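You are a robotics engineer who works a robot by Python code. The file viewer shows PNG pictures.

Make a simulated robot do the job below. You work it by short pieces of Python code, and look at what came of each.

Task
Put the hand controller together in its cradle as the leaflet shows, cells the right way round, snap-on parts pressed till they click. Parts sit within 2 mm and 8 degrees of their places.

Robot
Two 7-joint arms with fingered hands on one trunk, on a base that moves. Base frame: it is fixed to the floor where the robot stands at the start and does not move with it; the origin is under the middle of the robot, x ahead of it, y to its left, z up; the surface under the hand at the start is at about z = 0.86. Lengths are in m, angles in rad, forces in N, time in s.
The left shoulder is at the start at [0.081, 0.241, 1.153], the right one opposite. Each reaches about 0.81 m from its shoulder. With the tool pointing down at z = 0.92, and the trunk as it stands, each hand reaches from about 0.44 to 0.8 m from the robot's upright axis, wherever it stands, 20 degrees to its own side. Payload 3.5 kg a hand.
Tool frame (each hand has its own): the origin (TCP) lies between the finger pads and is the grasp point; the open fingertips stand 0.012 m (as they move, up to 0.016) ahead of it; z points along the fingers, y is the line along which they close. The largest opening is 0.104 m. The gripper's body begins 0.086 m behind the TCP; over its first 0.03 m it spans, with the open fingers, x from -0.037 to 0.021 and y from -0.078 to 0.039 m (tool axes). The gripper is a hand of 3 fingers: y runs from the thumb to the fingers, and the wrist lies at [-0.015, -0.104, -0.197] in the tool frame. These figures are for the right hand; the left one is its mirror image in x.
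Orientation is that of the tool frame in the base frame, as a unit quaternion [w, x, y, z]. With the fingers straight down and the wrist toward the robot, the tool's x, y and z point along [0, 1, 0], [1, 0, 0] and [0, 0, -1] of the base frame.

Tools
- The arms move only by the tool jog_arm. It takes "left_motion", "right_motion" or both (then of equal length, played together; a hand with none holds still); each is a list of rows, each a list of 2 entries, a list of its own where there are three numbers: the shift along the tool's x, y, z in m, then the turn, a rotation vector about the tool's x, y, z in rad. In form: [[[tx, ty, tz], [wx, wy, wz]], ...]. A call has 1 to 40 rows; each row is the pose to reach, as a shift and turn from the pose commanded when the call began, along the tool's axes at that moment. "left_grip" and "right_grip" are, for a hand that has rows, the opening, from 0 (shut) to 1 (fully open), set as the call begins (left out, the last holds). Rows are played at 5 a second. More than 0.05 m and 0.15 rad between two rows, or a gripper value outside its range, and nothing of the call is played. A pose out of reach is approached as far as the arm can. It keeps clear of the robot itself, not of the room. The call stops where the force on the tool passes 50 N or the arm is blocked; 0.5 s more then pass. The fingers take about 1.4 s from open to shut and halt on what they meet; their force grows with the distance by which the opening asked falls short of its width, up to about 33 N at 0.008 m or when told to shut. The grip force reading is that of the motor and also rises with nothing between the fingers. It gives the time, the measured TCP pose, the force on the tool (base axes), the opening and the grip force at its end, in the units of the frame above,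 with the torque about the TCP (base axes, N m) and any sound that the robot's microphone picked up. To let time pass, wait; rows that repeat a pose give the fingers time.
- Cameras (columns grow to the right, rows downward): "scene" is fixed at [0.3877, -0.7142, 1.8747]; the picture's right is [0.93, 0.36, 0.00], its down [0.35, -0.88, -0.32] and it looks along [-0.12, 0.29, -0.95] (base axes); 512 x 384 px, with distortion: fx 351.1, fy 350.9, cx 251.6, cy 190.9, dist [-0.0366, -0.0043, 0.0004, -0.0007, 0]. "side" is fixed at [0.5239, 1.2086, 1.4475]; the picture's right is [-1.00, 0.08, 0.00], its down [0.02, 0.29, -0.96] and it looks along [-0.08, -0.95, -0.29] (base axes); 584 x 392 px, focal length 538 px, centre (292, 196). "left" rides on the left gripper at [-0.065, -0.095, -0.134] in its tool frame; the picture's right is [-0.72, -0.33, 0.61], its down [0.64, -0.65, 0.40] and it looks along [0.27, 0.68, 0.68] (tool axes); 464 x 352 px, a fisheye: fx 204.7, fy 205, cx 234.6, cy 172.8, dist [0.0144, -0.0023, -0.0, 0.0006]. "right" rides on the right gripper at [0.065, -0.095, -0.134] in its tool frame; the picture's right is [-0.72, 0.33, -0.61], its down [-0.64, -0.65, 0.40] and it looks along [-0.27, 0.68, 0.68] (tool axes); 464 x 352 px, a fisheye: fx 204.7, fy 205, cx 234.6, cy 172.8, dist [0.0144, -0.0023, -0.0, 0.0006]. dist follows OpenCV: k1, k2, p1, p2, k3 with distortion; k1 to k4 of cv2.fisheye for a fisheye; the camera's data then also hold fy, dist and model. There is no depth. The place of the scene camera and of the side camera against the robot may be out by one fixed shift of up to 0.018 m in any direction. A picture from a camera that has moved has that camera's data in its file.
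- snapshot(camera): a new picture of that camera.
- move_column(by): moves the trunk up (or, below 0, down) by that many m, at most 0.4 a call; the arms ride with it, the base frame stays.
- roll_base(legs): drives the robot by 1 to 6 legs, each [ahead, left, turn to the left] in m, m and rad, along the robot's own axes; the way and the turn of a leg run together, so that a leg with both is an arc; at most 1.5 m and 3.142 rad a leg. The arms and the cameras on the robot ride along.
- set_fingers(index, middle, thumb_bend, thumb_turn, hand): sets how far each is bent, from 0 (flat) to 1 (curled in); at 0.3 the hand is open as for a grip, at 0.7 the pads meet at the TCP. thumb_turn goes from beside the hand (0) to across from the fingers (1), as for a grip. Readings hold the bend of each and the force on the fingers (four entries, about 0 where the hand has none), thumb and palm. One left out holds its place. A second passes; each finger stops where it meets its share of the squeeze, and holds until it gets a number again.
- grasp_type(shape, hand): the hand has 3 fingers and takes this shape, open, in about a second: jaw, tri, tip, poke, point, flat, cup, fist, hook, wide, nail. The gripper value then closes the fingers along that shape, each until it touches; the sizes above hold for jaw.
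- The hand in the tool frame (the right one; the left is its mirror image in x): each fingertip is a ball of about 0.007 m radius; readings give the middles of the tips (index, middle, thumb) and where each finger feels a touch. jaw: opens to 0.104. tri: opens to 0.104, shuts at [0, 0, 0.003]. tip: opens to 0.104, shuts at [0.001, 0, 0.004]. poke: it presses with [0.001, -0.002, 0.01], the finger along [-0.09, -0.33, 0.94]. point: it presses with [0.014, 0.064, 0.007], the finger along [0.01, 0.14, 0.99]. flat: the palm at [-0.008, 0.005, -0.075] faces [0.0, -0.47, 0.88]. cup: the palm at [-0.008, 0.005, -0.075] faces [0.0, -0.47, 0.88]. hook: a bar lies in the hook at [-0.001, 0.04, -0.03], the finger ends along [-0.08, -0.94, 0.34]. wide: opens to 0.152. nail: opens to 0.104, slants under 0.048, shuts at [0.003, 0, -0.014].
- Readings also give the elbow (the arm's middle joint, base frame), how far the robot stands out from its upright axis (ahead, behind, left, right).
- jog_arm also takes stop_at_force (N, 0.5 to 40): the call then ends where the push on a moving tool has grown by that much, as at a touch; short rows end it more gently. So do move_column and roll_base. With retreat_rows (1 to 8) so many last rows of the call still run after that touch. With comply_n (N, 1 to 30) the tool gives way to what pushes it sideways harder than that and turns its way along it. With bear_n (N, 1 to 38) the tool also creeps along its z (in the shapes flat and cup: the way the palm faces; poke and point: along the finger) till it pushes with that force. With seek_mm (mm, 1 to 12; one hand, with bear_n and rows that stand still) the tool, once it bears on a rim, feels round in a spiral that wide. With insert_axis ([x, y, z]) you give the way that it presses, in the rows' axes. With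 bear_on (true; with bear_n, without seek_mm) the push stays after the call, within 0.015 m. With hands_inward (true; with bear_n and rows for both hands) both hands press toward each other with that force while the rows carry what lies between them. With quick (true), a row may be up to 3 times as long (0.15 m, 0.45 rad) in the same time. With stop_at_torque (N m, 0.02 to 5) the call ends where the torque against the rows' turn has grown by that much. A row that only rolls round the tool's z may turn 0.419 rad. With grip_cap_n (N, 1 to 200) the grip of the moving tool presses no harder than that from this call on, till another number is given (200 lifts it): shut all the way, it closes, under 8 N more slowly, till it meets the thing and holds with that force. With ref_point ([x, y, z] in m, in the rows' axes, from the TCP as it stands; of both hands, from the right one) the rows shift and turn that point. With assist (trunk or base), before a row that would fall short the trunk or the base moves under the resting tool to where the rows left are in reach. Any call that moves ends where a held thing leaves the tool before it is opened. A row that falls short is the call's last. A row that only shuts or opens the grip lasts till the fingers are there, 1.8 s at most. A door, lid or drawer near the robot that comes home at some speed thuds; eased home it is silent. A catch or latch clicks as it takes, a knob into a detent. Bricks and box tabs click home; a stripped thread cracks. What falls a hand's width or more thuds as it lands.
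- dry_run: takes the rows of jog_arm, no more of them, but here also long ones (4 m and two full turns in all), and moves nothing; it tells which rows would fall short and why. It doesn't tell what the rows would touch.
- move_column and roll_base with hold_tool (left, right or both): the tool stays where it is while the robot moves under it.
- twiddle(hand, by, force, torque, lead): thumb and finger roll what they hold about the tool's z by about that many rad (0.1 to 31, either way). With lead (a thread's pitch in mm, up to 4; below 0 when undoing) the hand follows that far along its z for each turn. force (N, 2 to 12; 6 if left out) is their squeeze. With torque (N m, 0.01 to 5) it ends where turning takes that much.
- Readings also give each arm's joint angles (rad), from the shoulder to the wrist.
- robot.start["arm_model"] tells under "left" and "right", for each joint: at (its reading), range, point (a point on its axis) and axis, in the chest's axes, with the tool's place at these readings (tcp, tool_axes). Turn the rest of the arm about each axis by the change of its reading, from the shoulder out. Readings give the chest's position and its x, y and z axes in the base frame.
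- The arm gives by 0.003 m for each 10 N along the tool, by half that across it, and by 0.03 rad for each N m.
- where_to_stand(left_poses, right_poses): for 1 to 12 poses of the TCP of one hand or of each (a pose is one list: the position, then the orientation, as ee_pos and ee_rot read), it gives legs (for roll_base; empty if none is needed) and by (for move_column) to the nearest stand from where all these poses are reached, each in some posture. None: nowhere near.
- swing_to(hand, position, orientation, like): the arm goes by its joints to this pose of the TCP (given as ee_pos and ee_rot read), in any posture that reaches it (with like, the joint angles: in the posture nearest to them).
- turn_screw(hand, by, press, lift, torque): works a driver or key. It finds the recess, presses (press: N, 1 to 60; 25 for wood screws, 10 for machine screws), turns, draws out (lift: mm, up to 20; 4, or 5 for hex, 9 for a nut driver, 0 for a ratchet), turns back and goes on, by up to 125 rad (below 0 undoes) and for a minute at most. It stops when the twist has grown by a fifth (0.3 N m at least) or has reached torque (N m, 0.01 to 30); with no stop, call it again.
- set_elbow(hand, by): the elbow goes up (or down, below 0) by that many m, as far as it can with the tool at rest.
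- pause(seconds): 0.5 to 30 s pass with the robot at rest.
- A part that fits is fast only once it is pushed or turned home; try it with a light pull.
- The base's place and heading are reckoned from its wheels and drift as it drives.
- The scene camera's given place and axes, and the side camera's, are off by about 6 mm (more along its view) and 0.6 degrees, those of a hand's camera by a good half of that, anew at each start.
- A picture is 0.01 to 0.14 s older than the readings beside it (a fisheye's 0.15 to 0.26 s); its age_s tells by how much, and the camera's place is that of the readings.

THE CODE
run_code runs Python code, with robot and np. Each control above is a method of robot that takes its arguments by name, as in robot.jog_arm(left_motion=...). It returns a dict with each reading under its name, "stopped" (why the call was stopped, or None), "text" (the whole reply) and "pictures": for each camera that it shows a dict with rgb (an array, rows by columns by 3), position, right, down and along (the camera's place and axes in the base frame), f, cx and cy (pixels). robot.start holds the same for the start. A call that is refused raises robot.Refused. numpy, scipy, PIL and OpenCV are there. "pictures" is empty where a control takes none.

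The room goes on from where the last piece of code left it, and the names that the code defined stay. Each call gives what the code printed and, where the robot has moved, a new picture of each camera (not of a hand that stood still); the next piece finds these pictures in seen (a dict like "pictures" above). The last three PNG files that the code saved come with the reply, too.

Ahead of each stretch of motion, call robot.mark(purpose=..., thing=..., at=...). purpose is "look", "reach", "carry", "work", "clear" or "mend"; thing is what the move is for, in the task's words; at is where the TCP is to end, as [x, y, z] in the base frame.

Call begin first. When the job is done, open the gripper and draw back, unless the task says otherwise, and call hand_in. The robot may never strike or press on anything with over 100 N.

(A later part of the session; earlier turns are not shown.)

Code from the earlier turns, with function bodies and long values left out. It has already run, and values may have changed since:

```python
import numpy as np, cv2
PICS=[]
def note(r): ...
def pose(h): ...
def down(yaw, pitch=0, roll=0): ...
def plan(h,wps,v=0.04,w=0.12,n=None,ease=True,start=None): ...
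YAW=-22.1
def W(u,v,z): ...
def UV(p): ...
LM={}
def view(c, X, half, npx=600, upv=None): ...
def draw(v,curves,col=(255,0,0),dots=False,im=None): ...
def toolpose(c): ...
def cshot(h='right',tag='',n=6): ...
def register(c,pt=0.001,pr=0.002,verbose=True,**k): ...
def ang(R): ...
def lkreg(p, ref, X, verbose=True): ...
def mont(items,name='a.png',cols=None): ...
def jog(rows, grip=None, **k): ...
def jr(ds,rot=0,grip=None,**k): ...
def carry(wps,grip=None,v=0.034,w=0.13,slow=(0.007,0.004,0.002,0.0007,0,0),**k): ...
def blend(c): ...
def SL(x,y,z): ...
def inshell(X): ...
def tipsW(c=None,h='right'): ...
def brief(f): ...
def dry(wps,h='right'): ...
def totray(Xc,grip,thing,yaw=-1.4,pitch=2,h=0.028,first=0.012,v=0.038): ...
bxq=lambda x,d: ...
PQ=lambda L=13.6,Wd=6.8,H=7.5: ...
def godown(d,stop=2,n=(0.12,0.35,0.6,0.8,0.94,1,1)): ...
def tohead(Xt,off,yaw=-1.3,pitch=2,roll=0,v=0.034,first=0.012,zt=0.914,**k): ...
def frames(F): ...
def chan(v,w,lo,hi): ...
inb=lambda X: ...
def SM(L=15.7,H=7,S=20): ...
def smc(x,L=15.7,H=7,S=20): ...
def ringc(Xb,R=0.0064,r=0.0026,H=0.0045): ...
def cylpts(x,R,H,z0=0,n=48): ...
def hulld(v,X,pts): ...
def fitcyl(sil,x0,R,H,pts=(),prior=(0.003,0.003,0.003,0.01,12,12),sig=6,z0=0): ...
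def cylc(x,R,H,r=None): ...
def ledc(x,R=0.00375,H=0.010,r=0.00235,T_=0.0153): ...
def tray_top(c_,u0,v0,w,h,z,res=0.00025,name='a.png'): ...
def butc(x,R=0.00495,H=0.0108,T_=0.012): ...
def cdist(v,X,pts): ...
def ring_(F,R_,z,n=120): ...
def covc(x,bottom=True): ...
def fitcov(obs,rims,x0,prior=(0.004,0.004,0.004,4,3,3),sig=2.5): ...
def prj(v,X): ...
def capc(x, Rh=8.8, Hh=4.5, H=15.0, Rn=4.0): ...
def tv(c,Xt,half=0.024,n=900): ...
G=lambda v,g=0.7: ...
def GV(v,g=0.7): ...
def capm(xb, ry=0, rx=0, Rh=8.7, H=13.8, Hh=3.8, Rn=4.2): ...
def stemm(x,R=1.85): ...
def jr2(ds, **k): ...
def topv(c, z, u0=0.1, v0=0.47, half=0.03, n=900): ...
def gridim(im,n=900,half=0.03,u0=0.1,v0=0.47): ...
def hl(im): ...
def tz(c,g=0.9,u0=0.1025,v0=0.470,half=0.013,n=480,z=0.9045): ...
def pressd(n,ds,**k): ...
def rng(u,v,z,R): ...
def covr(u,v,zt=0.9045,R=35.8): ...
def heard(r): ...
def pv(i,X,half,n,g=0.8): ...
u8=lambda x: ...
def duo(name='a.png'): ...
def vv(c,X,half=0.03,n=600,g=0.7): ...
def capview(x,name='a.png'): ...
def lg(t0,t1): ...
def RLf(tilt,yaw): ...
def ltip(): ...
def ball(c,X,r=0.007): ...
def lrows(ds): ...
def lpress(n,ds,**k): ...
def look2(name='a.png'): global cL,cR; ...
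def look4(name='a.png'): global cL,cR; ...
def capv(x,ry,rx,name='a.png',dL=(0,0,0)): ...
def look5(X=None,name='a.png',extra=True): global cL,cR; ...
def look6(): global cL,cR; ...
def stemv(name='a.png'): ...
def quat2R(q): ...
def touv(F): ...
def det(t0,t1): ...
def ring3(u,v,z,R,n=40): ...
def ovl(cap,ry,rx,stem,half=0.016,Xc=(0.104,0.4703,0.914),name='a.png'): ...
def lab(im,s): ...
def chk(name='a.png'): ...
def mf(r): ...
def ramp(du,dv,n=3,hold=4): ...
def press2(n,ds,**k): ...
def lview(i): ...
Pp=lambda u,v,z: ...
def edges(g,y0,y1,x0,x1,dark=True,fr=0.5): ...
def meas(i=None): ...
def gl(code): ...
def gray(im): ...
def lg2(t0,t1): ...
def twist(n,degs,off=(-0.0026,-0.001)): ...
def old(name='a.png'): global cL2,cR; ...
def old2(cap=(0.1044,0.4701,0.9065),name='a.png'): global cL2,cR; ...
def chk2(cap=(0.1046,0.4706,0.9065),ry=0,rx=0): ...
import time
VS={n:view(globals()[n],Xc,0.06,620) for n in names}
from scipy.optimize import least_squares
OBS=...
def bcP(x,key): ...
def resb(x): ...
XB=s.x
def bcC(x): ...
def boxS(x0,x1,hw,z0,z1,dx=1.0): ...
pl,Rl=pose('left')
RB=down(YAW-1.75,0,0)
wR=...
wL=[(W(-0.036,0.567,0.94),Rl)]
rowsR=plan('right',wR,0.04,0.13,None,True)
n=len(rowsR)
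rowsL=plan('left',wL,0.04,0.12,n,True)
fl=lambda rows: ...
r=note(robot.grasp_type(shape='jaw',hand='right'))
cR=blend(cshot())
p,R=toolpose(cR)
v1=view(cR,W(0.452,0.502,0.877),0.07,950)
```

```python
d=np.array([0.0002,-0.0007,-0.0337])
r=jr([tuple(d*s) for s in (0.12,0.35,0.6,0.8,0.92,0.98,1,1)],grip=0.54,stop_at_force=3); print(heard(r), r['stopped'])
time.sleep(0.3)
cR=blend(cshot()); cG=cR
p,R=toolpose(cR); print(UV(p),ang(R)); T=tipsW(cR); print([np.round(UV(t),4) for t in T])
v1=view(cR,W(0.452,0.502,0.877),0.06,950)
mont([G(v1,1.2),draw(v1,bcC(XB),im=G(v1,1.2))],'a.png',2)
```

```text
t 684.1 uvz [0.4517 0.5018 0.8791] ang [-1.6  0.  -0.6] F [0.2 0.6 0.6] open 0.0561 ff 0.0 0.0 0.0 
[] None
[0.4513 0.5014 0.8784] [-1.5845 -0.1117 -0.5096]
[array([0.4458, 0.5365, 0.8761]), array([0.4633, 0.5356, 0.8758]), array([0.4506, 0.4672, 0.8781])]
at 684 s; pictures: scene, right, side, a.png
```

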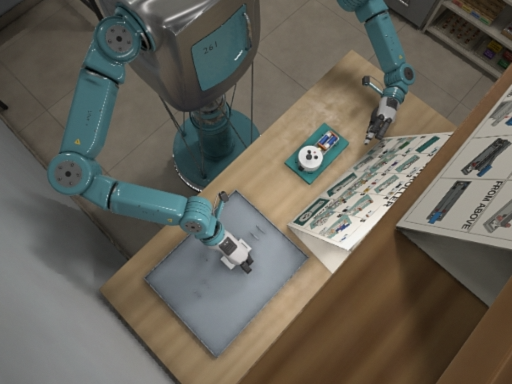

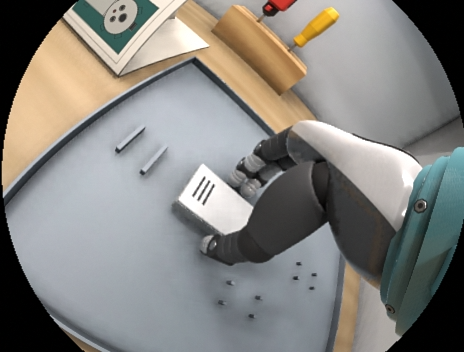

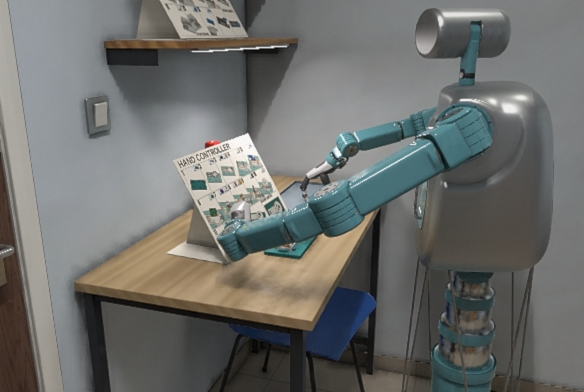

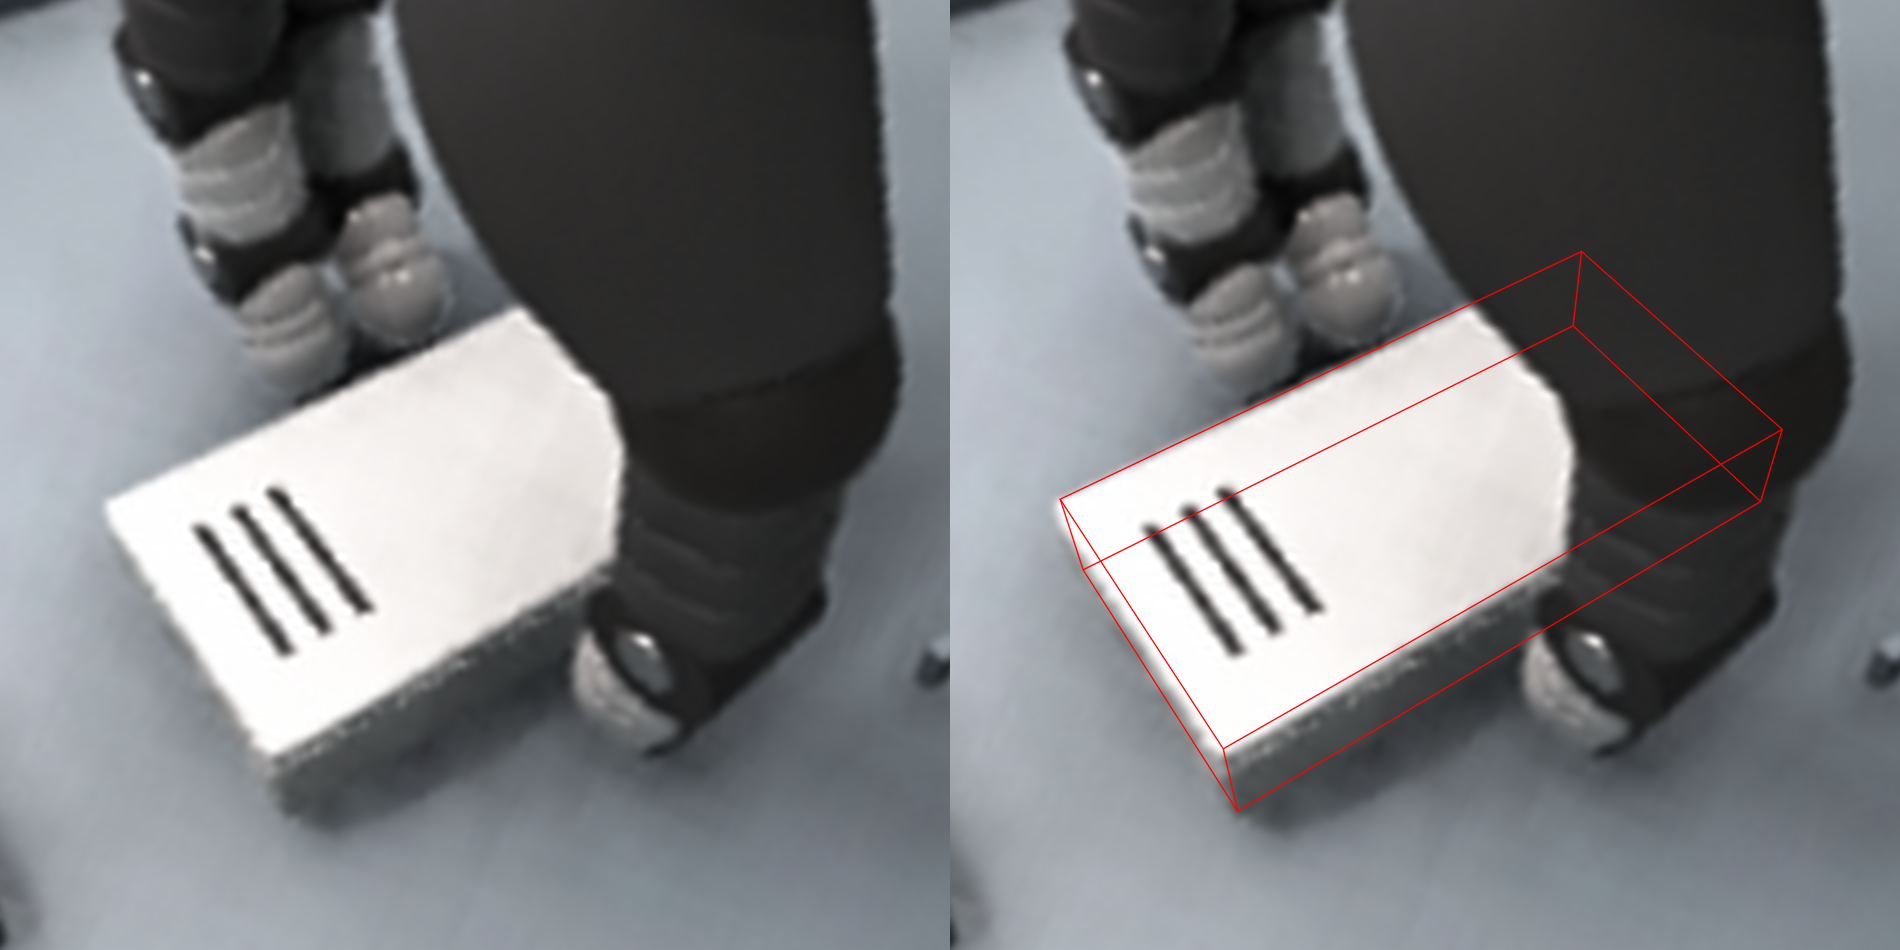

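```python
r=jr([(0,0,-0.001),(0,0,-0.0016),(0,0,-0.0016),(0,0,-0.0016),(0,0,-0.0016)],grip=0.0,grip_cap_n=10); print(heard(r), r['stopped'])
time.sleep(0.3)
cR=blend(cshot()); cG=cR
p,R=toolpose(cR); print(UV(p),ang(R)); T=tipsW(cR); print([np.round(UV(t),4) for t in T])
v1=view(cR,W(0.452,0.502,0.877),0.06,950)
mont([G(v1,1.2),draw(v1,bcC(XB),im=G(v1,1.2))],'a.png',2)
lg(683,800)
```

```text
t 685.6 uvz [0.4511 0.5023 0.8767] ang [-1.6 -0.1 -0.2] F [0.1 0.8 2.8] open 0.0366 ff 7.0 4.3 8.6 
[] None
[0.4517 0.5026 0.8769] [-1.5723 -0.1125 -0.1852]
[array([0.4467, 0.5282, 0.8744]), array([0.4635, 0.5276, 0.8746]), array([0.4506, 0.4758, 0.8766])]
684.1 [0.4517 0.5018 0.8791] [ 0.5 -0.4  0.6] jaw 0.0561 [0.0, 0.0, 0.0, 0.0, 0.0] 
685.6 [0.4511 0.5023 0.8767] [ 0.7 -0.4  2.8] jaw 0.0366 [7.0, 4.3, 0.1, 0.0, 8.6]
at 686 s; pictures: scene, right, side, a.png
```

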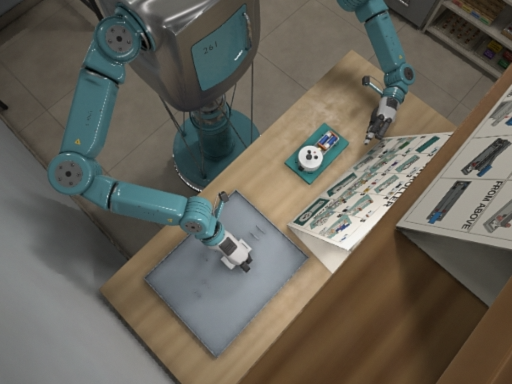

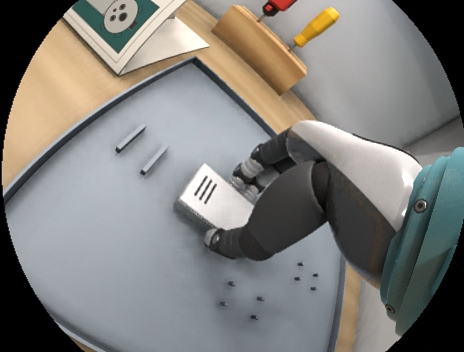

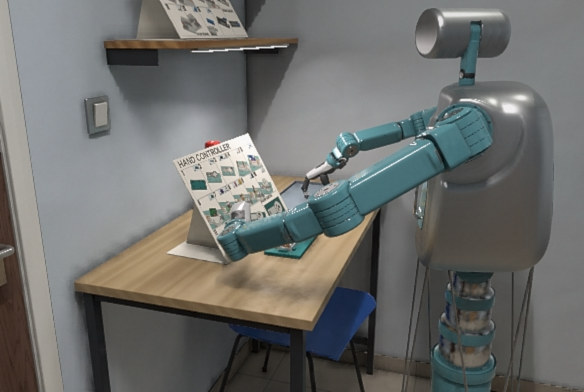

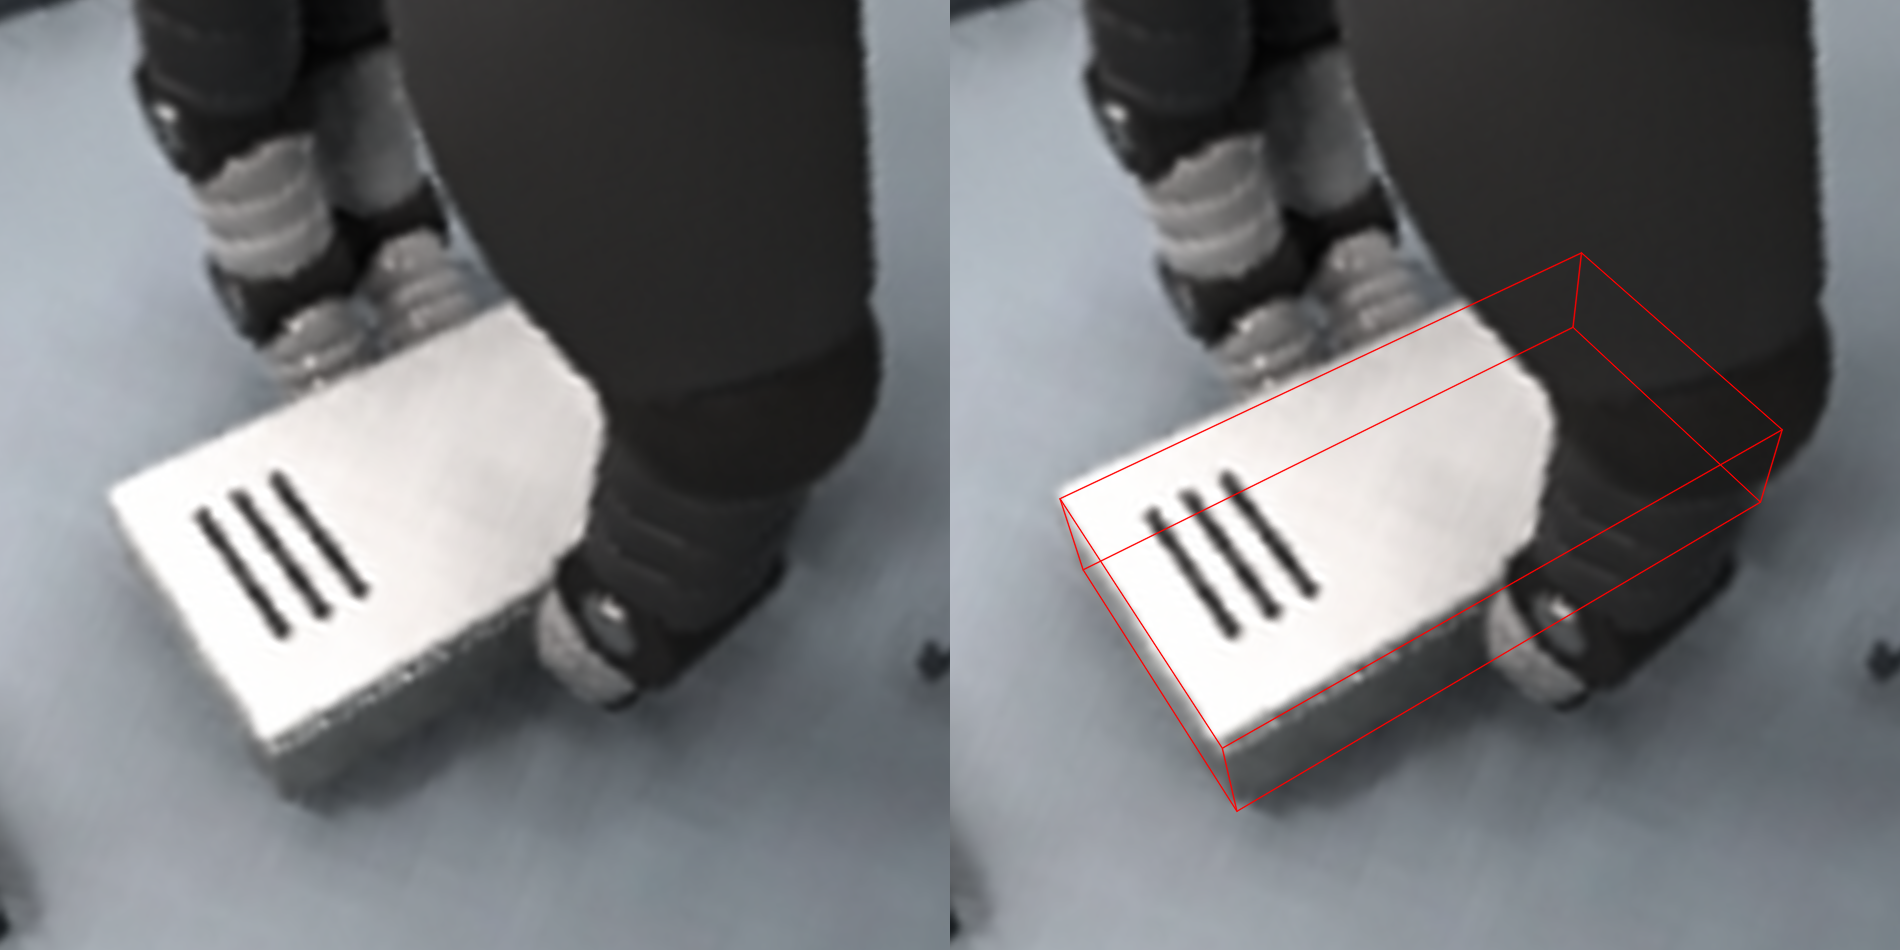

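```python
LM['t_groove']['gone']=True
tg=UV(SL(-77,0.3,10.4)); print(tg)
RT=down(YAW-1.55+0.0,0,0)
print('shell yaw', np.degrees(np.arctan2(*(UV(SL(0,0,10))-UV(SL(-100,0,10)))[[1,0]])))
print(np.round(UV(SL(-118,0,10.4)),4),np.round(UV(SL(0,0,10.4)),4))
```

```text
[0.017  0.4722 0.884 ]
shell yaw -1.1994448498216626
[-0.024   0.4727  0.884 ] [0.094  0.4703 0.884 ]
at 686 s; pictures: none, as the robot has not moved
```

```python
RT=down(YAW-1.05,0,0)
wps=[(W(0.447,0.499,0.905),down(YAW-1.55,0,0)),(W(0.40,0.48,0.938),down(YAW-1.5,0,0)),(W(0.29,0.455,0.950),down(YAW-1.3,0,0)),(W(0.10,0.462,0.952),RT),(W(0.022,0.471,0.947),RT),(W(0.0125,0.4722,0.934),RT),(W(0.0125,0.4722,0.915),RT)]
print(dry(wps,'right'))
robot.mark(purpose="carry", thing="battery cover", at=[float(x) for x in W(0.016,0.4722,0.8955)])
r=carry(wps,v=0.034,slow=(0.006,0.003,0.001,0,0)); print(heard(r), r['stopped'])
time.sleep(0.4)
cR=register(cshot()); cLn=cshot('left')
p,R=toolpose(cR); print(UV(p),ang(R))
vR=view(cR,SL(-75,0,20),0.065,950); vL=view(cLn,SL(-75,0,20),0.05,950)
mont([G(vR,1.1),G(vL,1.1)],'a.png',2)
lg(685,800)
```

```text
(7, 'every row is in reach')
t 690.2 uvz [0.0123 0.4707 0.9152] ang [-1.2  0.1 -0.5] F [-0.3 -0.6 -0.4] open 0.0352 ff 5.9 3.6 9.7 
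[] None
reg n 50 rms px 0.07 d [ 0.3 -1.   1.2 -1.7 -0.4 -1.9] tcp [0.0133 0.4712 0.9144]
[0.0133 0.4712 0.9144] [-1.1126 -0.0082 -0.296 ]
685.6 [0.4511 0.5023 0.8767] [ 0.7 -0.4  2.8] jaw 0.0366 [7.0, 4.3, 0.1, 0.0, 8.6] 
690.2 [0.0123 0.4707 0.9152] [-0.4  0.5 -0.4] jaw 0.0352 [5.9, 3.6, 0.0, 0.0, 9.7]
at 690 s; pictures: scene, right, side, a.png
```

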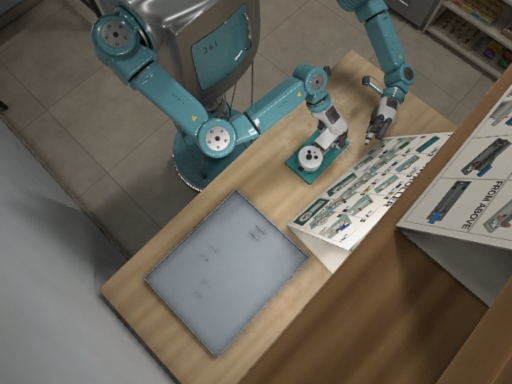

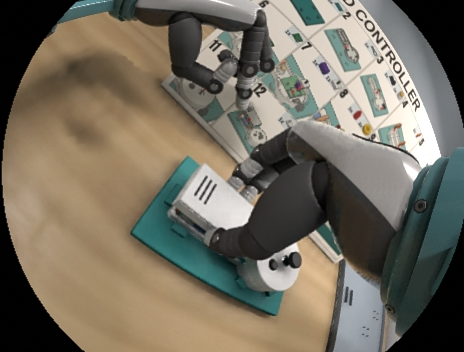

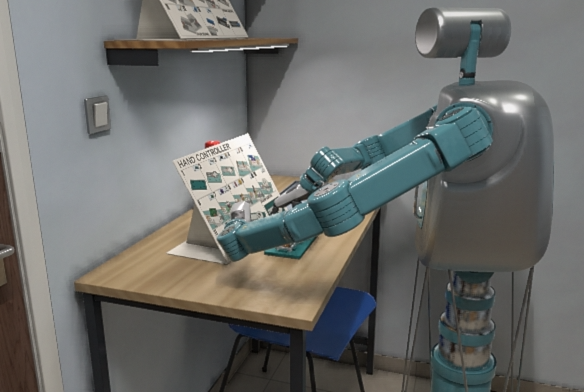

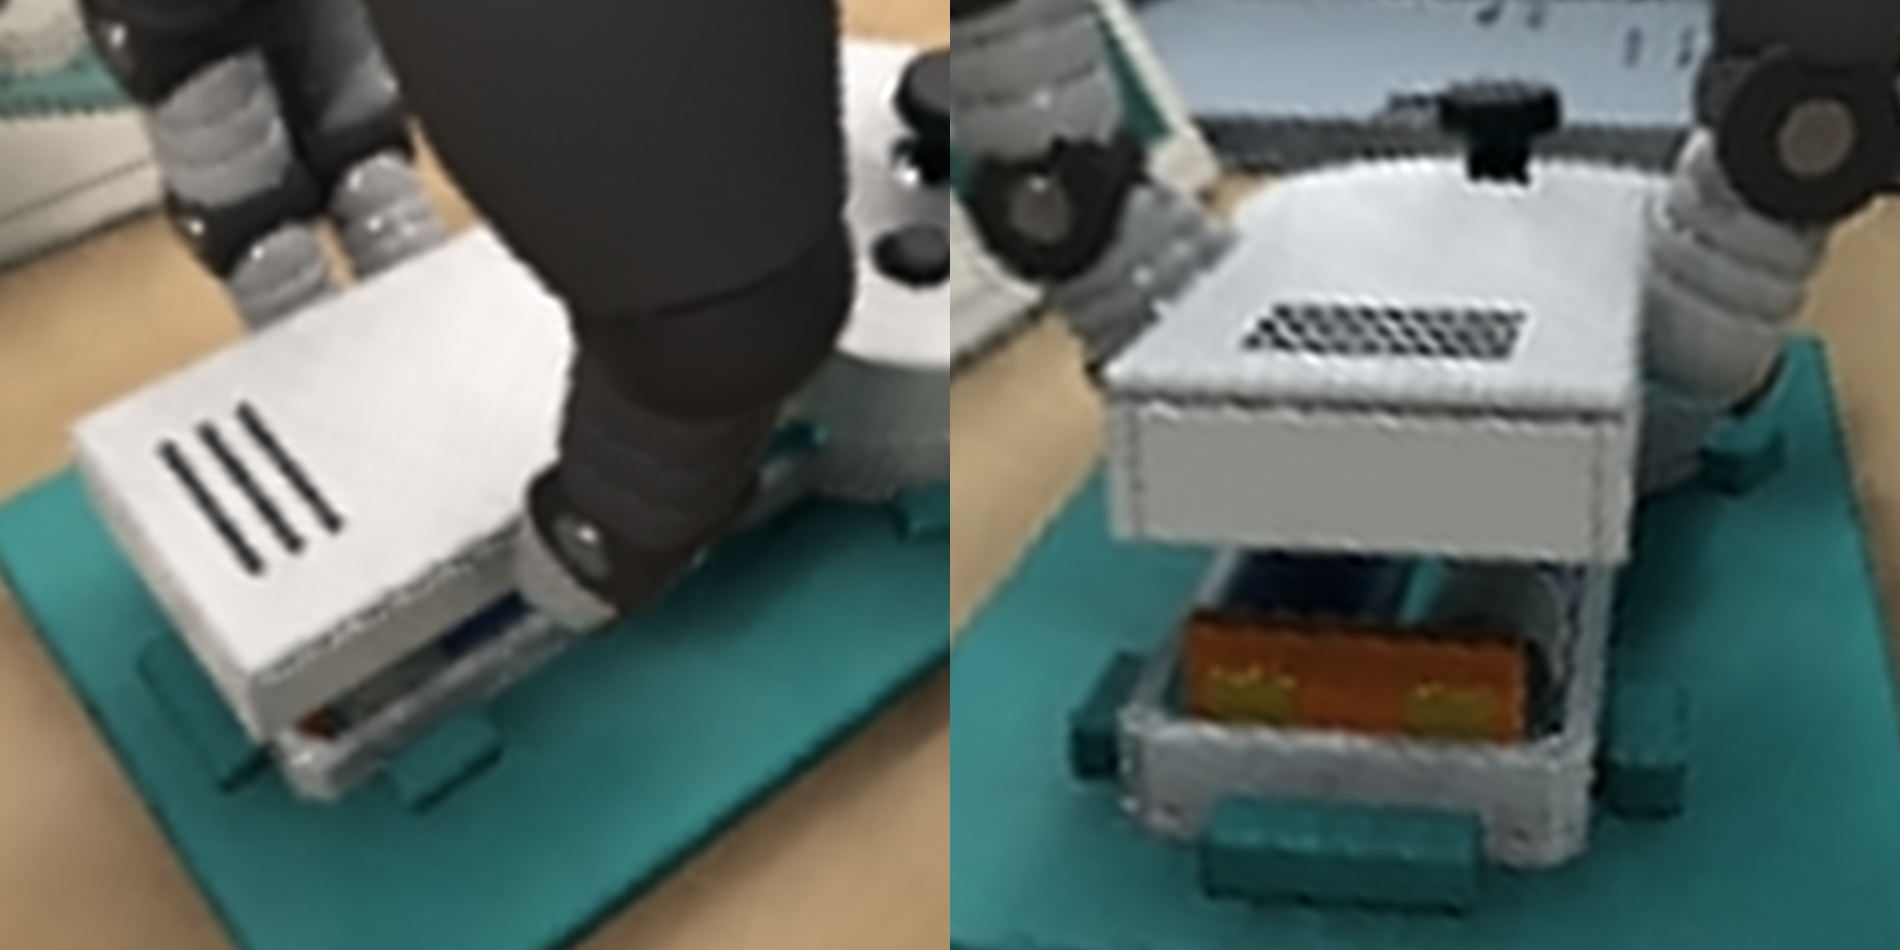

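```python
print(brief(cshot)[:900]); print()
print(brief(lkreg)[:1500]); print()
print({k:np.round(UV(LM[k]['X']),4) if 'X' in LM[k] else list(LM[k].keys()) for k in ['c_FL','c_NL','c_FR','c_NR']})
vR=view(cR,SL(-100,0,20),0.04,950); vL=view(cLn,SL(-115,0,20),0.035,950)
def handleC(dx=1.0,dy=0.0,hw=20,xt=-118,ch=4):
    P=lambda x,y,z: SL(x+dx,y+dy,z)
    o=lambda z:[P(-35,hw,z),P(xt+ch,hw,z),P(xt,hw-ch,z),P(xt,-hw+ch,z),P(xt+ch,-hw,z),P(-35,-hw,z)]
    return [np.array(o(10.4)),np.array(o(0))]
mont([G(vR,0.9),draw(vR,handleC(),im=G(vR,0.9)),G(vL,0.9),draw(vL,handleC(),im=G(vL,0.9))],'a.png',2)
```

```text
shot + NULL h, n tag (3) =p; np zeros + NULL|self (352, 464) np uint8 (2) =m; cv2 circle + NULL|self m (234, 173) 226 1 -1 (5) ; m, p 'mask' =; cal + NULL p (1) RET;

np clip + NULL|self gray + NULL ref 'rgb' [] (1) 0 255 (3) =a; gray + NULL p 'rgb' [] (1) =b; <code object nz at 0x7f321ad0b make_function =nz; proj + NULL ref X (2) astype + NULL|self np float32 (1) =uv; np hypot + NULL|self uv None None <SLI2> 0 <TUP2> [] 234 - uv None None <SLI2> 1 <TUP2> [] 173 - (2) 218 compare_op:< uv None None <SLI2> 1 <TUP2> [] 8 compare_op:> & uv None None <SLI2> 1 <TUP2> [] 344 compare_op:< & =ok; X ok [] =X; uv, ok [] =uv; cv2 calcOpticalFlowPyrLK + NULL|se nz a (1) nz b (1) uv reshape + NULL|self -1 1 2 (3) None (13, 13) 1 (3, 50, 0.001) ('winSize', 'maxLevel', 'crite (7) unpack_sequence =q; =st, er; q reshape + NULL|self -1 2 (2) =q; st ravel + NULL|self (0) 0 compare_op:> er ravel + NULL|self (0) 8 compare_op:< & =ok; X ok [] q ok [] swap =X; =q; dict + NULL p (1) =c0; c0 update + NULL|self ('position', 'right', 'down',  get_iter k swap <MAP0> swap get_iter for_iter:to L2 =k, k; ref, k [] map_add jump_backward:to L1 end_for ; swap =k; (1) ; least_squares + NULL X c0 q <TUP3>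 <code object <lambda> at 0x7f3 make_function set_function_attribute:closure np zeros + NULL|self 6 (1) 'cauchy' 1.5 0.001 <LIS1> 6 * ('loss', 'f_scale', 'x_scale') (5) =s; verbose to_bool pop_jump_if_false:to L3 print + NULL 'lk n' len + NULL X (1) 'med flow' np median + NULL|self q uv, ok [] - 0 (2) round + NULL|self 2 (1) 'med res %.2f' 0.1 np median + NULL|self abs + NULL s fun None -6 binary_slice (1) (1) * % 'd' s x 1000 * round + NULL|self 2 (1) (7) ; apply + NULL c0 s

{'c_FL': array([-0.0375,  0.5247,  0.8713]), 'c_NL': array([-0.0386,  0.4223,  0.8722]), 'c_FR': array([0.1521, 0.5209, 0.8717]), 'c_NR': array([0.151 , 0.4185, 0.8753])}
at 690 s; pictures: a.png
```

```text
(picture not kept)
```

```python
from scipy.spatial.transform import Rotation as Rot
GO={'KH':{'g0F':(155,233),'g0N':(127,329),'g1F':(180,237),'g1N':(154,333),'g2F':(206,239),'g2N':(180,337)},
'CH1':{'g0F':(308,135),'g0N':(200,163),'g1F':(314,159),'g1N':(206,188),'g2F':(321,183),'g2N':(213,211)},
'BH1':{'g0F':(165,375),'g0N':(267,426),'g1F':(183,358),'g1N':(284,405),'g2F':(201,341),'g2N':(301,387)}}
def cvP(x,dm,key):
    # x: u,v,z(top centre, m), yaw, pitch(far side up), roll(head end up) deg ; dm: L,W,H,xg,dg,wg mm
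    L,Wd,H,xg,dg,wg=dm
    if key[0]=='g': q=np.array([xg+int(key[1])*dg, wg*(1 if key[2]=='F' else -1),0])
    else: q=np.array([(-1 if key[2]=='L' else 1)*L/2,(1 if key[1]=='F' else -1)*Wd/2,-H if key[0]=='b' else 0])
    M=Rot.from_euler('ZXY',[x[3],x[4],-x[5]],degrees=True).as_matrix()
    return W(*(np.array(x[:3])+M@q/1000))
def cvC(x,dm):
    t=[cvP(x,dm,k) for k in ['tFL','tFR','tNR','tNL','tFL']]; b=[cvP(x,dm,k) for k in ['bFL','bFR','bNR','bNL','bFL']]
    return [np.array(t),np.array(b)]+[np.array([t[i],b[i]]) for i in range(4)]+[np.array([cvP(x,dm,'g%dF'%i),cvP(x,dm,'g%dN'%i)]) for i in range(3)]
def res1(z):
    x=[z[0],z[1],z[2],z[3],0,0]; dm=z[4:10]; sh=z[10:].reshape(-1,3); o=[]
    for i,(n,d) in enumerate(OBS.items()):
        for k,p in list(d.items())+list(GO.get(n,{}).items()): o+=list((np.ravel(prj(VS[n],cvP(x,dm,k)+sh[i]/1000))-np.array(p))/1.5)
    return np.r_[o,sh.ravel()/0.8]
s=least_squares(res1,np.r_[XB[:4],81,41,14,-32,5,10,np.zeros(18)],x_scale=np.r_[.001,.001,.001,np.ones(25)])
DM=s.x[4:10]; print(np.round(s.x[:4],4),np.round(DM,2),np.sqrt(np.mean(s.fun**2)))
oR={'tFL':(130,208),'tNL':(337,622),'bNL':(338,728),'g0F':(265,250),'g0N':(381,472),'g1F':(330,229),'g1N':(446,450),'g2F':(393,206),'g2N':(512,429)}
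oL={'tFL':(172,158),'tNL':(800,200),'bFL':(182,352),'bNL':(783,388),'g0F':(335,133),'g0N':(650,147),'g2F':(375,82),'g2N':(668,95)}
def ldist(v,A,B,p):
    a=np.ravel(prj(v,A)); b=np.ravel(prj(v,B)); d=(b-a)/np.linalg.norm(b-a); q=np.array(p)-a; return d[0]*q[1]-d[1]*q[0]
def res2(z):
    x=z[:6]; sh=W(*(z[6:9]/1000))-W(0,0,0); o=[]
    for k,p in oR.items(): o+=list((np.ravel(prj(vR,cvP(x,DM,k)))-np.array(p))/3)
    for k,p in oL.items(): o+=list((np.ravel(prj(vL,cvP(x,DM,k)+sh))-np.array(p))/4)
    for p in [(420,101),(770,-2)]: o.append(ldist(vR,cvP(x,DM,'tFL'),cvP(x,DM,'tFR'),p)/4)
    for p in [(400,708),(770,565)]: o.append(ldist(vR,cvP(x,DM,'bNL'),cvP(x,DM,'bNR'),p)/4)
    return np.r_[o,z[6:9]/1.5]
s=least_squares(res2,np.r_[0.013,0.471,0.917,-1,0,0,0,0,0],x_scale=np.r_[.001,.001,.001,np.ones(6)])
XC=s.x[:6]; SHL=s.x[6:9]; print(np.round(XC,4),np.round(SHL,2),np.sqrt(np.mean(s.fun**2)))
sh=W(*(SHL/1000))-W(0,0,0)
mont([draw(vR,cvC(XC,DM)+handleC(),im=G(vR,0.9)),draw(vL,[c+sh for c in cvC(XC,DM)+handleC()],im=G(vL,0.9))],'a.png',2)
```

```text
[ 0.4521  0.5013  0.8798 -1.617 ] [ 80.84  41.07  14.21 -32.85   5.14  10.83] 0.9273520376778897
[ 0.0133  0.4685  0.9206 -1.991  -0.3843 -0.0725] [-2.86  1.37 -0.83] 1.4001631053620491
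at 690 s; pictures: a.png
```

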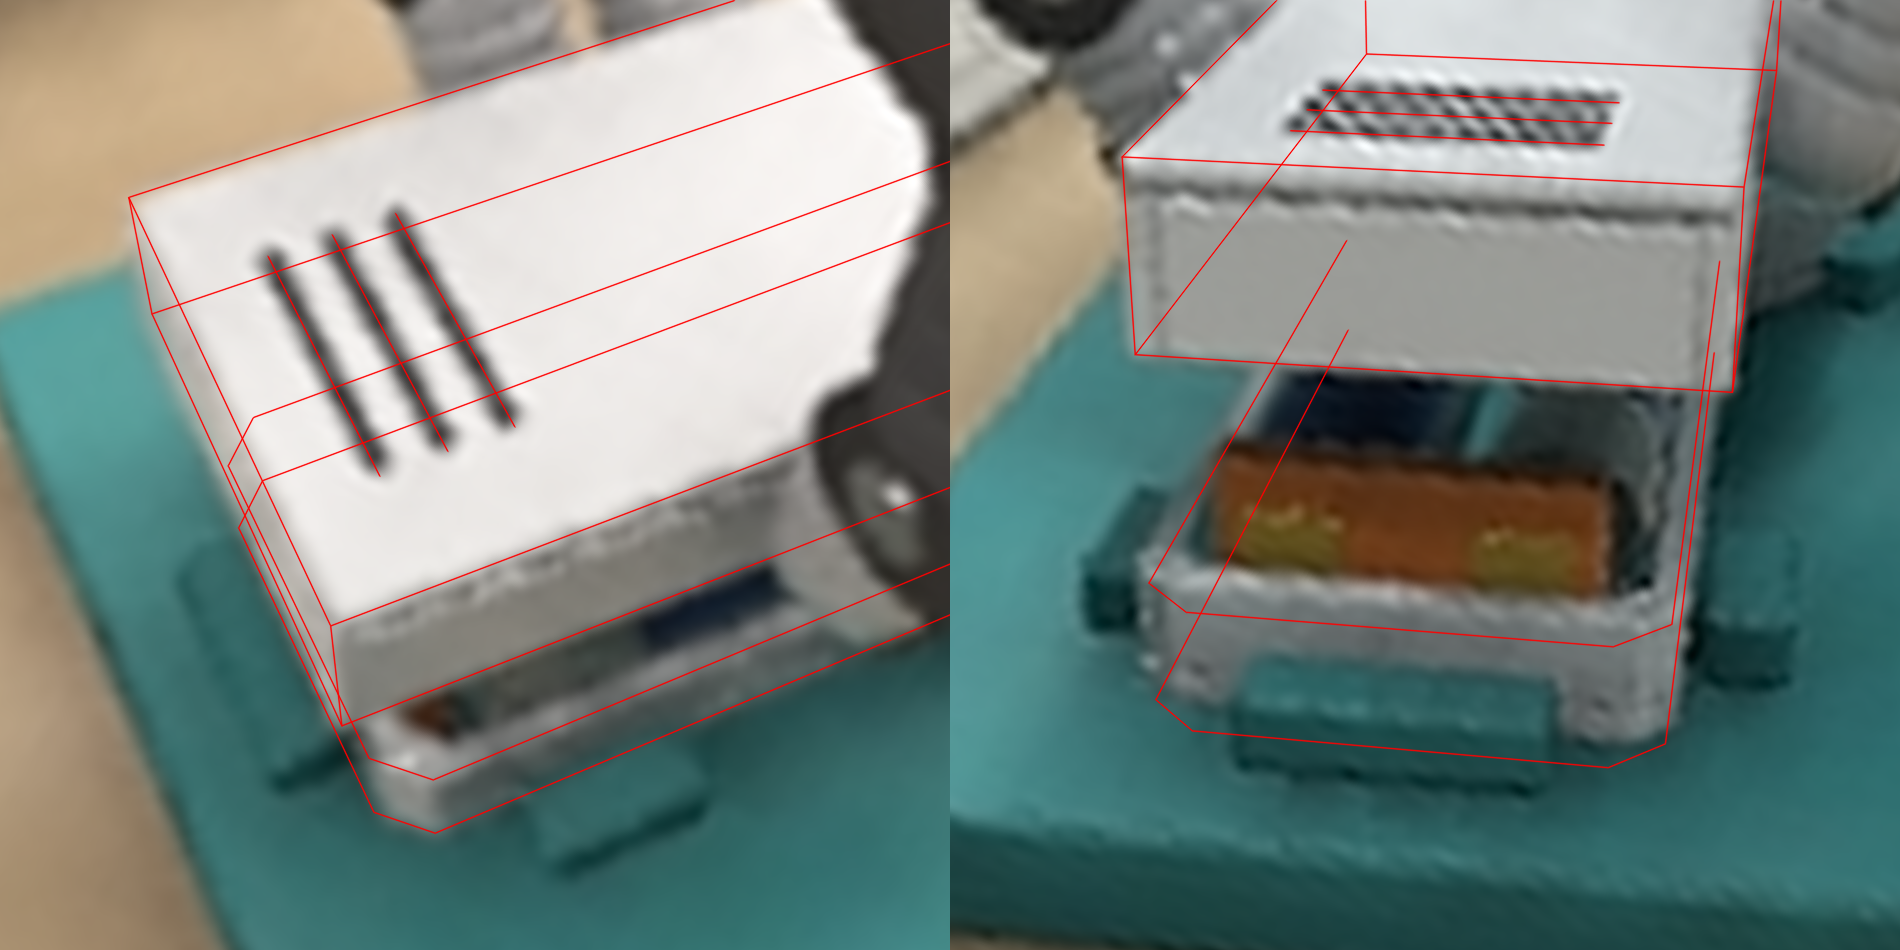

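```python
d=np.array([0.0032,0.0023,-0.009,0.7])
r=jr([tuple(d*s) for s in (0.3,0.65,0.9,1,1,1)],stop_at_force=3); print(heard(r), r['stopped'])
time.sleep(0.4)
cR=register(cshot()); cLn=cshot('left')
p,R=toolpose(cR); print(UV(p),ang(R))
vR=view(cR,SL(-100,0,20),0.04,950); vL=view(cLn,SL(-115,0,20),0.035,950)
vR2=view(cR,SL(-45,0,20),0.04,950); vL2=view(cLn,SL(-60,0,22),0.045,950)
mont([G(vR,0.9),G(vL,0.9),G(vR2,0.9),G(vL2,0.9)],'a.png',2)
```

```text
t 691.6 uvz [0.0156 0.474  0.905 ] ang [-0.6  0.1 -0.3] F [ 0.4 -1.1 -1.1] open 0.0369 ff 5.9 4.2 10.1 
[] None
reg n 49 rms px 0.08 d [-0.4  0.3  0.9 -2.4 -0.1 -1.5] tcp [0.0159 0.4733 0.9047]
[0.0159 0.4733 0.9047] [-0.5762 -0.0618 -0.3415]
at 692 s; pictures: scene, right, side, a.png
```

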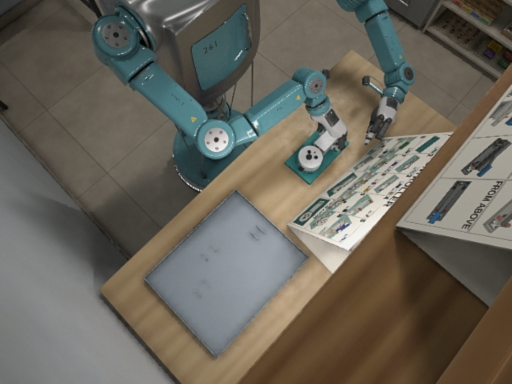

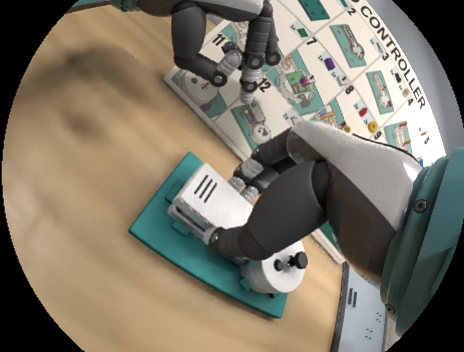

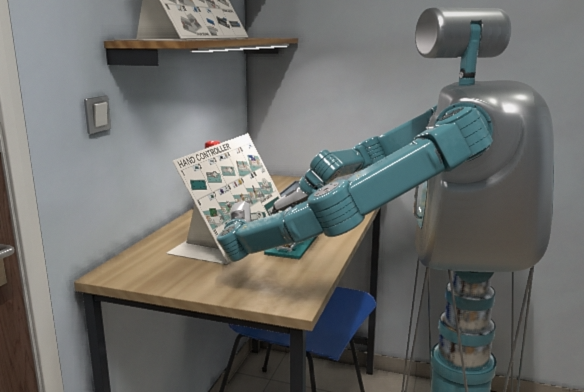

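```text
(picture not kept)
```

```python
def fitcov(oR,oL,eF,eN,x0):
    def res(z):
        x=z[:6]; sh=W(*(z[6:9]/1000))-W(0,0,0); dm=DM*z[9]; o=[]
        for k,p in oR.items(): o+=list((np.ravel(prj(vR,cvP(x,dm,k)))-np.array(p))/(3 if k[0]=='g' else 6))
        for k,p in oL.items(): o+=list((np.ravel(prj(vL,cvP(x,dm,k)+sh))-np.array(p))/5)
        for p in eF: o.append(ldist(vR,cvP(x,dm,'tFL'),cvP(x,dm,'tFR'),p)/5)
        for p in eN: o.append(ldist(vR,cvP(x,dm,'bNL'),cvP(x,dm,'bNR'),p)/5)
        return np.r_[o,(z[6:9]-np.array([0,1.1,0.3]))/np.array([1,0.2,0.4]),(z[9]-1)/0.02]
    s=least_squares(res,np.r_[x0,0,1.1,0.3,1],x_scale=np.r_[.001,.001,.001,np.ones(6),0.01])
    x=s.x[:6]; dm=DM*s.x[9]; sh=W(*(s.x[6:9]/1000))-W(0,0,0)
    print(np.round(x,4),np.round(s.x[6:],3),np.sqrt(np.mean(s.fun**2)))
    for k in ['bFL','bNL','bFR','bNR']: print(k,np.round(inshell(cvP(x,dm,k)),1))
    return x,dm,sh
oR={'tFL':(173,240),'tNL':(335,640),'bNL':(340,738),'g0F':(292,285),'g0N':(386,499),'g1F':(354,267),'g1N':(450,479),'g2F':(411,251),'g2N':(515,461)}
oL={'tFL':(143,280),'tNL':(728,322),'bFL':(153,460),'bNL':(718,505),'g0F':(300,250),'g0N':(603,265),'g2F':(340,197),'g2N':(625,210)}
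XC,dm,sh=fitcov(oR,oL,[(450,147),(810,62)],[(400,720),(760,595)],[0.016,0.473,0.908,-1,0,0])
vL2=view(cLn,SL(-60,0,22),0.045,950)
sC=[c+sh for c in cvC(XC,dm)+handleC()]
mont([draw(vR,cvC(XC,dm)+handleC(),im=G(vR,0.9)),draw(vL,sC,im=G(vL,0.9)),draw(vR2,cvC(XC,dm)+handleC(),im=G(vR2,0.9)),draw(vL2,sC,im=G(vL2,0.9))],'a.png',2)
```

```text
[ 0.0164  0.4718  0.9095 -3.7978 -0.677   0.1096] [-0.655  0.978 -0.08   1.016] 0.8852721326390504
bFL [-117.7   22.4   21.1]
bNL [-119.6  -19.3   21.6]
bFR [-35.6  18.7  21.2]
bNR [-37.5 -23.   21.7]
at 692 s; pictures: a.png
```

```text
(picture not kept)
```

```python
k=0
for c in PICS[::-1]:
    st=c.get('st') if isinstance(c,dict) else None
    if st is None: continue
    keys=[q for q in st.keys() if q.startswith('right') and ('tip' in q or 'bend' in q or 'opening' in q)]
    print(round(st.get('time',0),1) if 'time' in st else '', {q:np.round(np.array(st[q],float),4).tolist() for q in keys if not isinstance(st[q],(str,dict))})
    k+=1
    if k>=6: break
```

```text
{'right_opening': 0.0369, 'right_bend': [0.57, 0.57, 0.55, 1.0], 'right_fingertips': [[0.0046, 0.0233, 0.0036], [-0.0121, 0.0243, 0.0044], [0.0012, -0.0281, 0.0025]]}
 {'right_opening': 0.0369, 'right_bend': [0.57, 0.57, 0.55, 1.0], 'right_fingertips': [[0.0046, 0.0233, 0.0036], [-0.0121, 0.0243, 0.0044], [0.0012, -0.0281, 0.0025]]}
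 {'right_opening': 0.0352, 'right_bend': [0.57, 0.56, 0.56, 1.0], 'right_fingertips': [[0.0055, 0.0246, 0.004], [-0.0112, 0.0253, 0.0042], [-0.0009, -0.0278, 0.0024]]}
 {'right_opening': 0.0352, 'right_bend': [0.57, 0.56, 0.56, 1.0], 'right_fingertips': [[0.0055, 0.0246, 0.004], [-0.0112, 0.0253, 0.0042], [-0.0009, -0.0278, 0.0024]]}
 {'right_opening': 0.0366, 'right_bend': [0.56, 0.56, 0.56, 1.0], 'right_fingertips': [[0.0056, 0.0255, 0.0044], [-0.0112, 0.0253, 0.0042], [0.0003, -0.0268, 0.0024]]}
 {'right_opening': 0.0561, 'right_bend': [0.48, 0.49, 0.48, 1.0], 'right_fingertips': [[0.0064, 0.0349, 0.004], [-0.0111, 0.0345, 0.0042], [-0.0003, -0.0342, 0.0026]]}
at 692 s; pictures: none, as the robot has not moved
```

```python
r=jr([(0.0002,0.0003,-0.0006,1.1),(0.0005,0.0006,-0.0018,2.1),(0.0005,0.0006,-0.0045,2.1),(0.0005,0.0006,-0.007,2.1),(0.0005,0.0006,-0.0085,2.1),(0.0005,0.0006,-0.0088,2.1),(0.0005,0.0006,-0.0088,2.1)],stop_at_force=3); print(heard(r), r['stopped'], mf(r))
time.sleep(0.4)
cR=register(cshot()); cLn=cshot('left')
p,R=toolpose(cR); print(UV(p),ang(R))
vR=view(cR,SL(-100,0,20),0.04,950); vL=view(cLn,SL(-115,0,20),0.035,950)
vR2=view(cR,SL(-45,0,20),0.04,950); vL2=view(cLn,SL(-60,0,22),0.045,950)
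mont([G(vR,0.9),G(vL,0.9),G(vR2,0.9),G(vL2,0.9)],'a.png',2)
```

```text
t 693.2 uvz [0.0171 0.4732 0.8966] ang [ 1.6  0.  -0.2] F [-0.5 -0.2 -0.3] open 0.0373 ff 5.9 4.2 10.2 
[] None None
reg n 51 rms px 0.11 d [-0.3 -0.6  1.5 -1.  -0.9 -0.5] tcp [0.0168 0.4744 0.8953]
[0.0168 0.4744 0.8953] [ 1.5967 -0.0273 -0.2467]
at 693 s; pictures: scene, right, side, a.png
```

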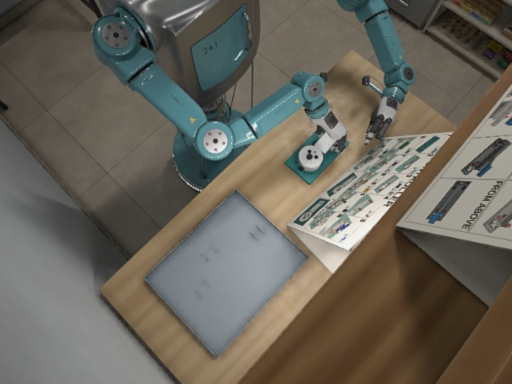

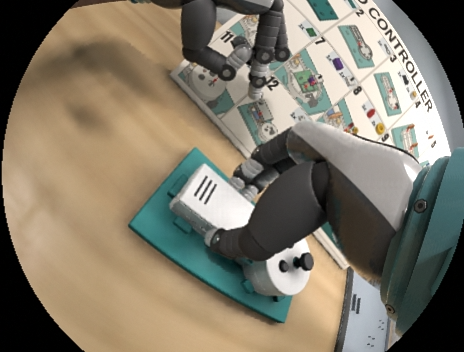

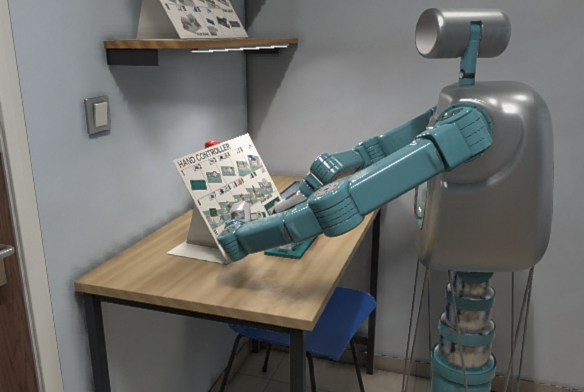

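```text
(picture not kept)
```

```python
oR={'tFL':(200,320),'tNL':(375,708),'g0F':(317,363),'g0N':(417,568),'g1F':(375,344),'g1N':(477,547),'g2F':(430,325),'g2N':(535,527)}
oL={'tFL':(180,407),'tNL':(757,440),'bFL':(190,578),'bNL':(748,612),'g0F':(332,365),'g0N':(627,378),'g2F':(355,312),'g2N':(637,322),'tFR':(352,93),'tNR':(762,105)}
XC,dm,sh=fitcov(oR,oL,[(470,225),(815,122)],[],[0.017,0.473,0.900,-1,0,0])
sC=[c+sh for c in cvC(XC,dm)+handleC(dy=0.4,hw=20.4)]
mont([draw(vR,cvC(XC,dm)+handleC(dy=0.4,hw=20.4),im=G(vR,0.9)),draw(vL,sC,im=G(vL,0.9))],'a.png',2)
```

```text
[ 0.0176  0.473   0.9001  1.502   0.369  -0.1173] [-1.217  0.91  -0.248  1.012] 0.8675066928961173
bFL [-118.3   20.1   12.3]
bNL [-116.3  -21.4   12. ]
bFR [-36.5  24.   12.1]
bNR [-34.6 -17.6  11.9]
at 693 s; pictures: a.png
```

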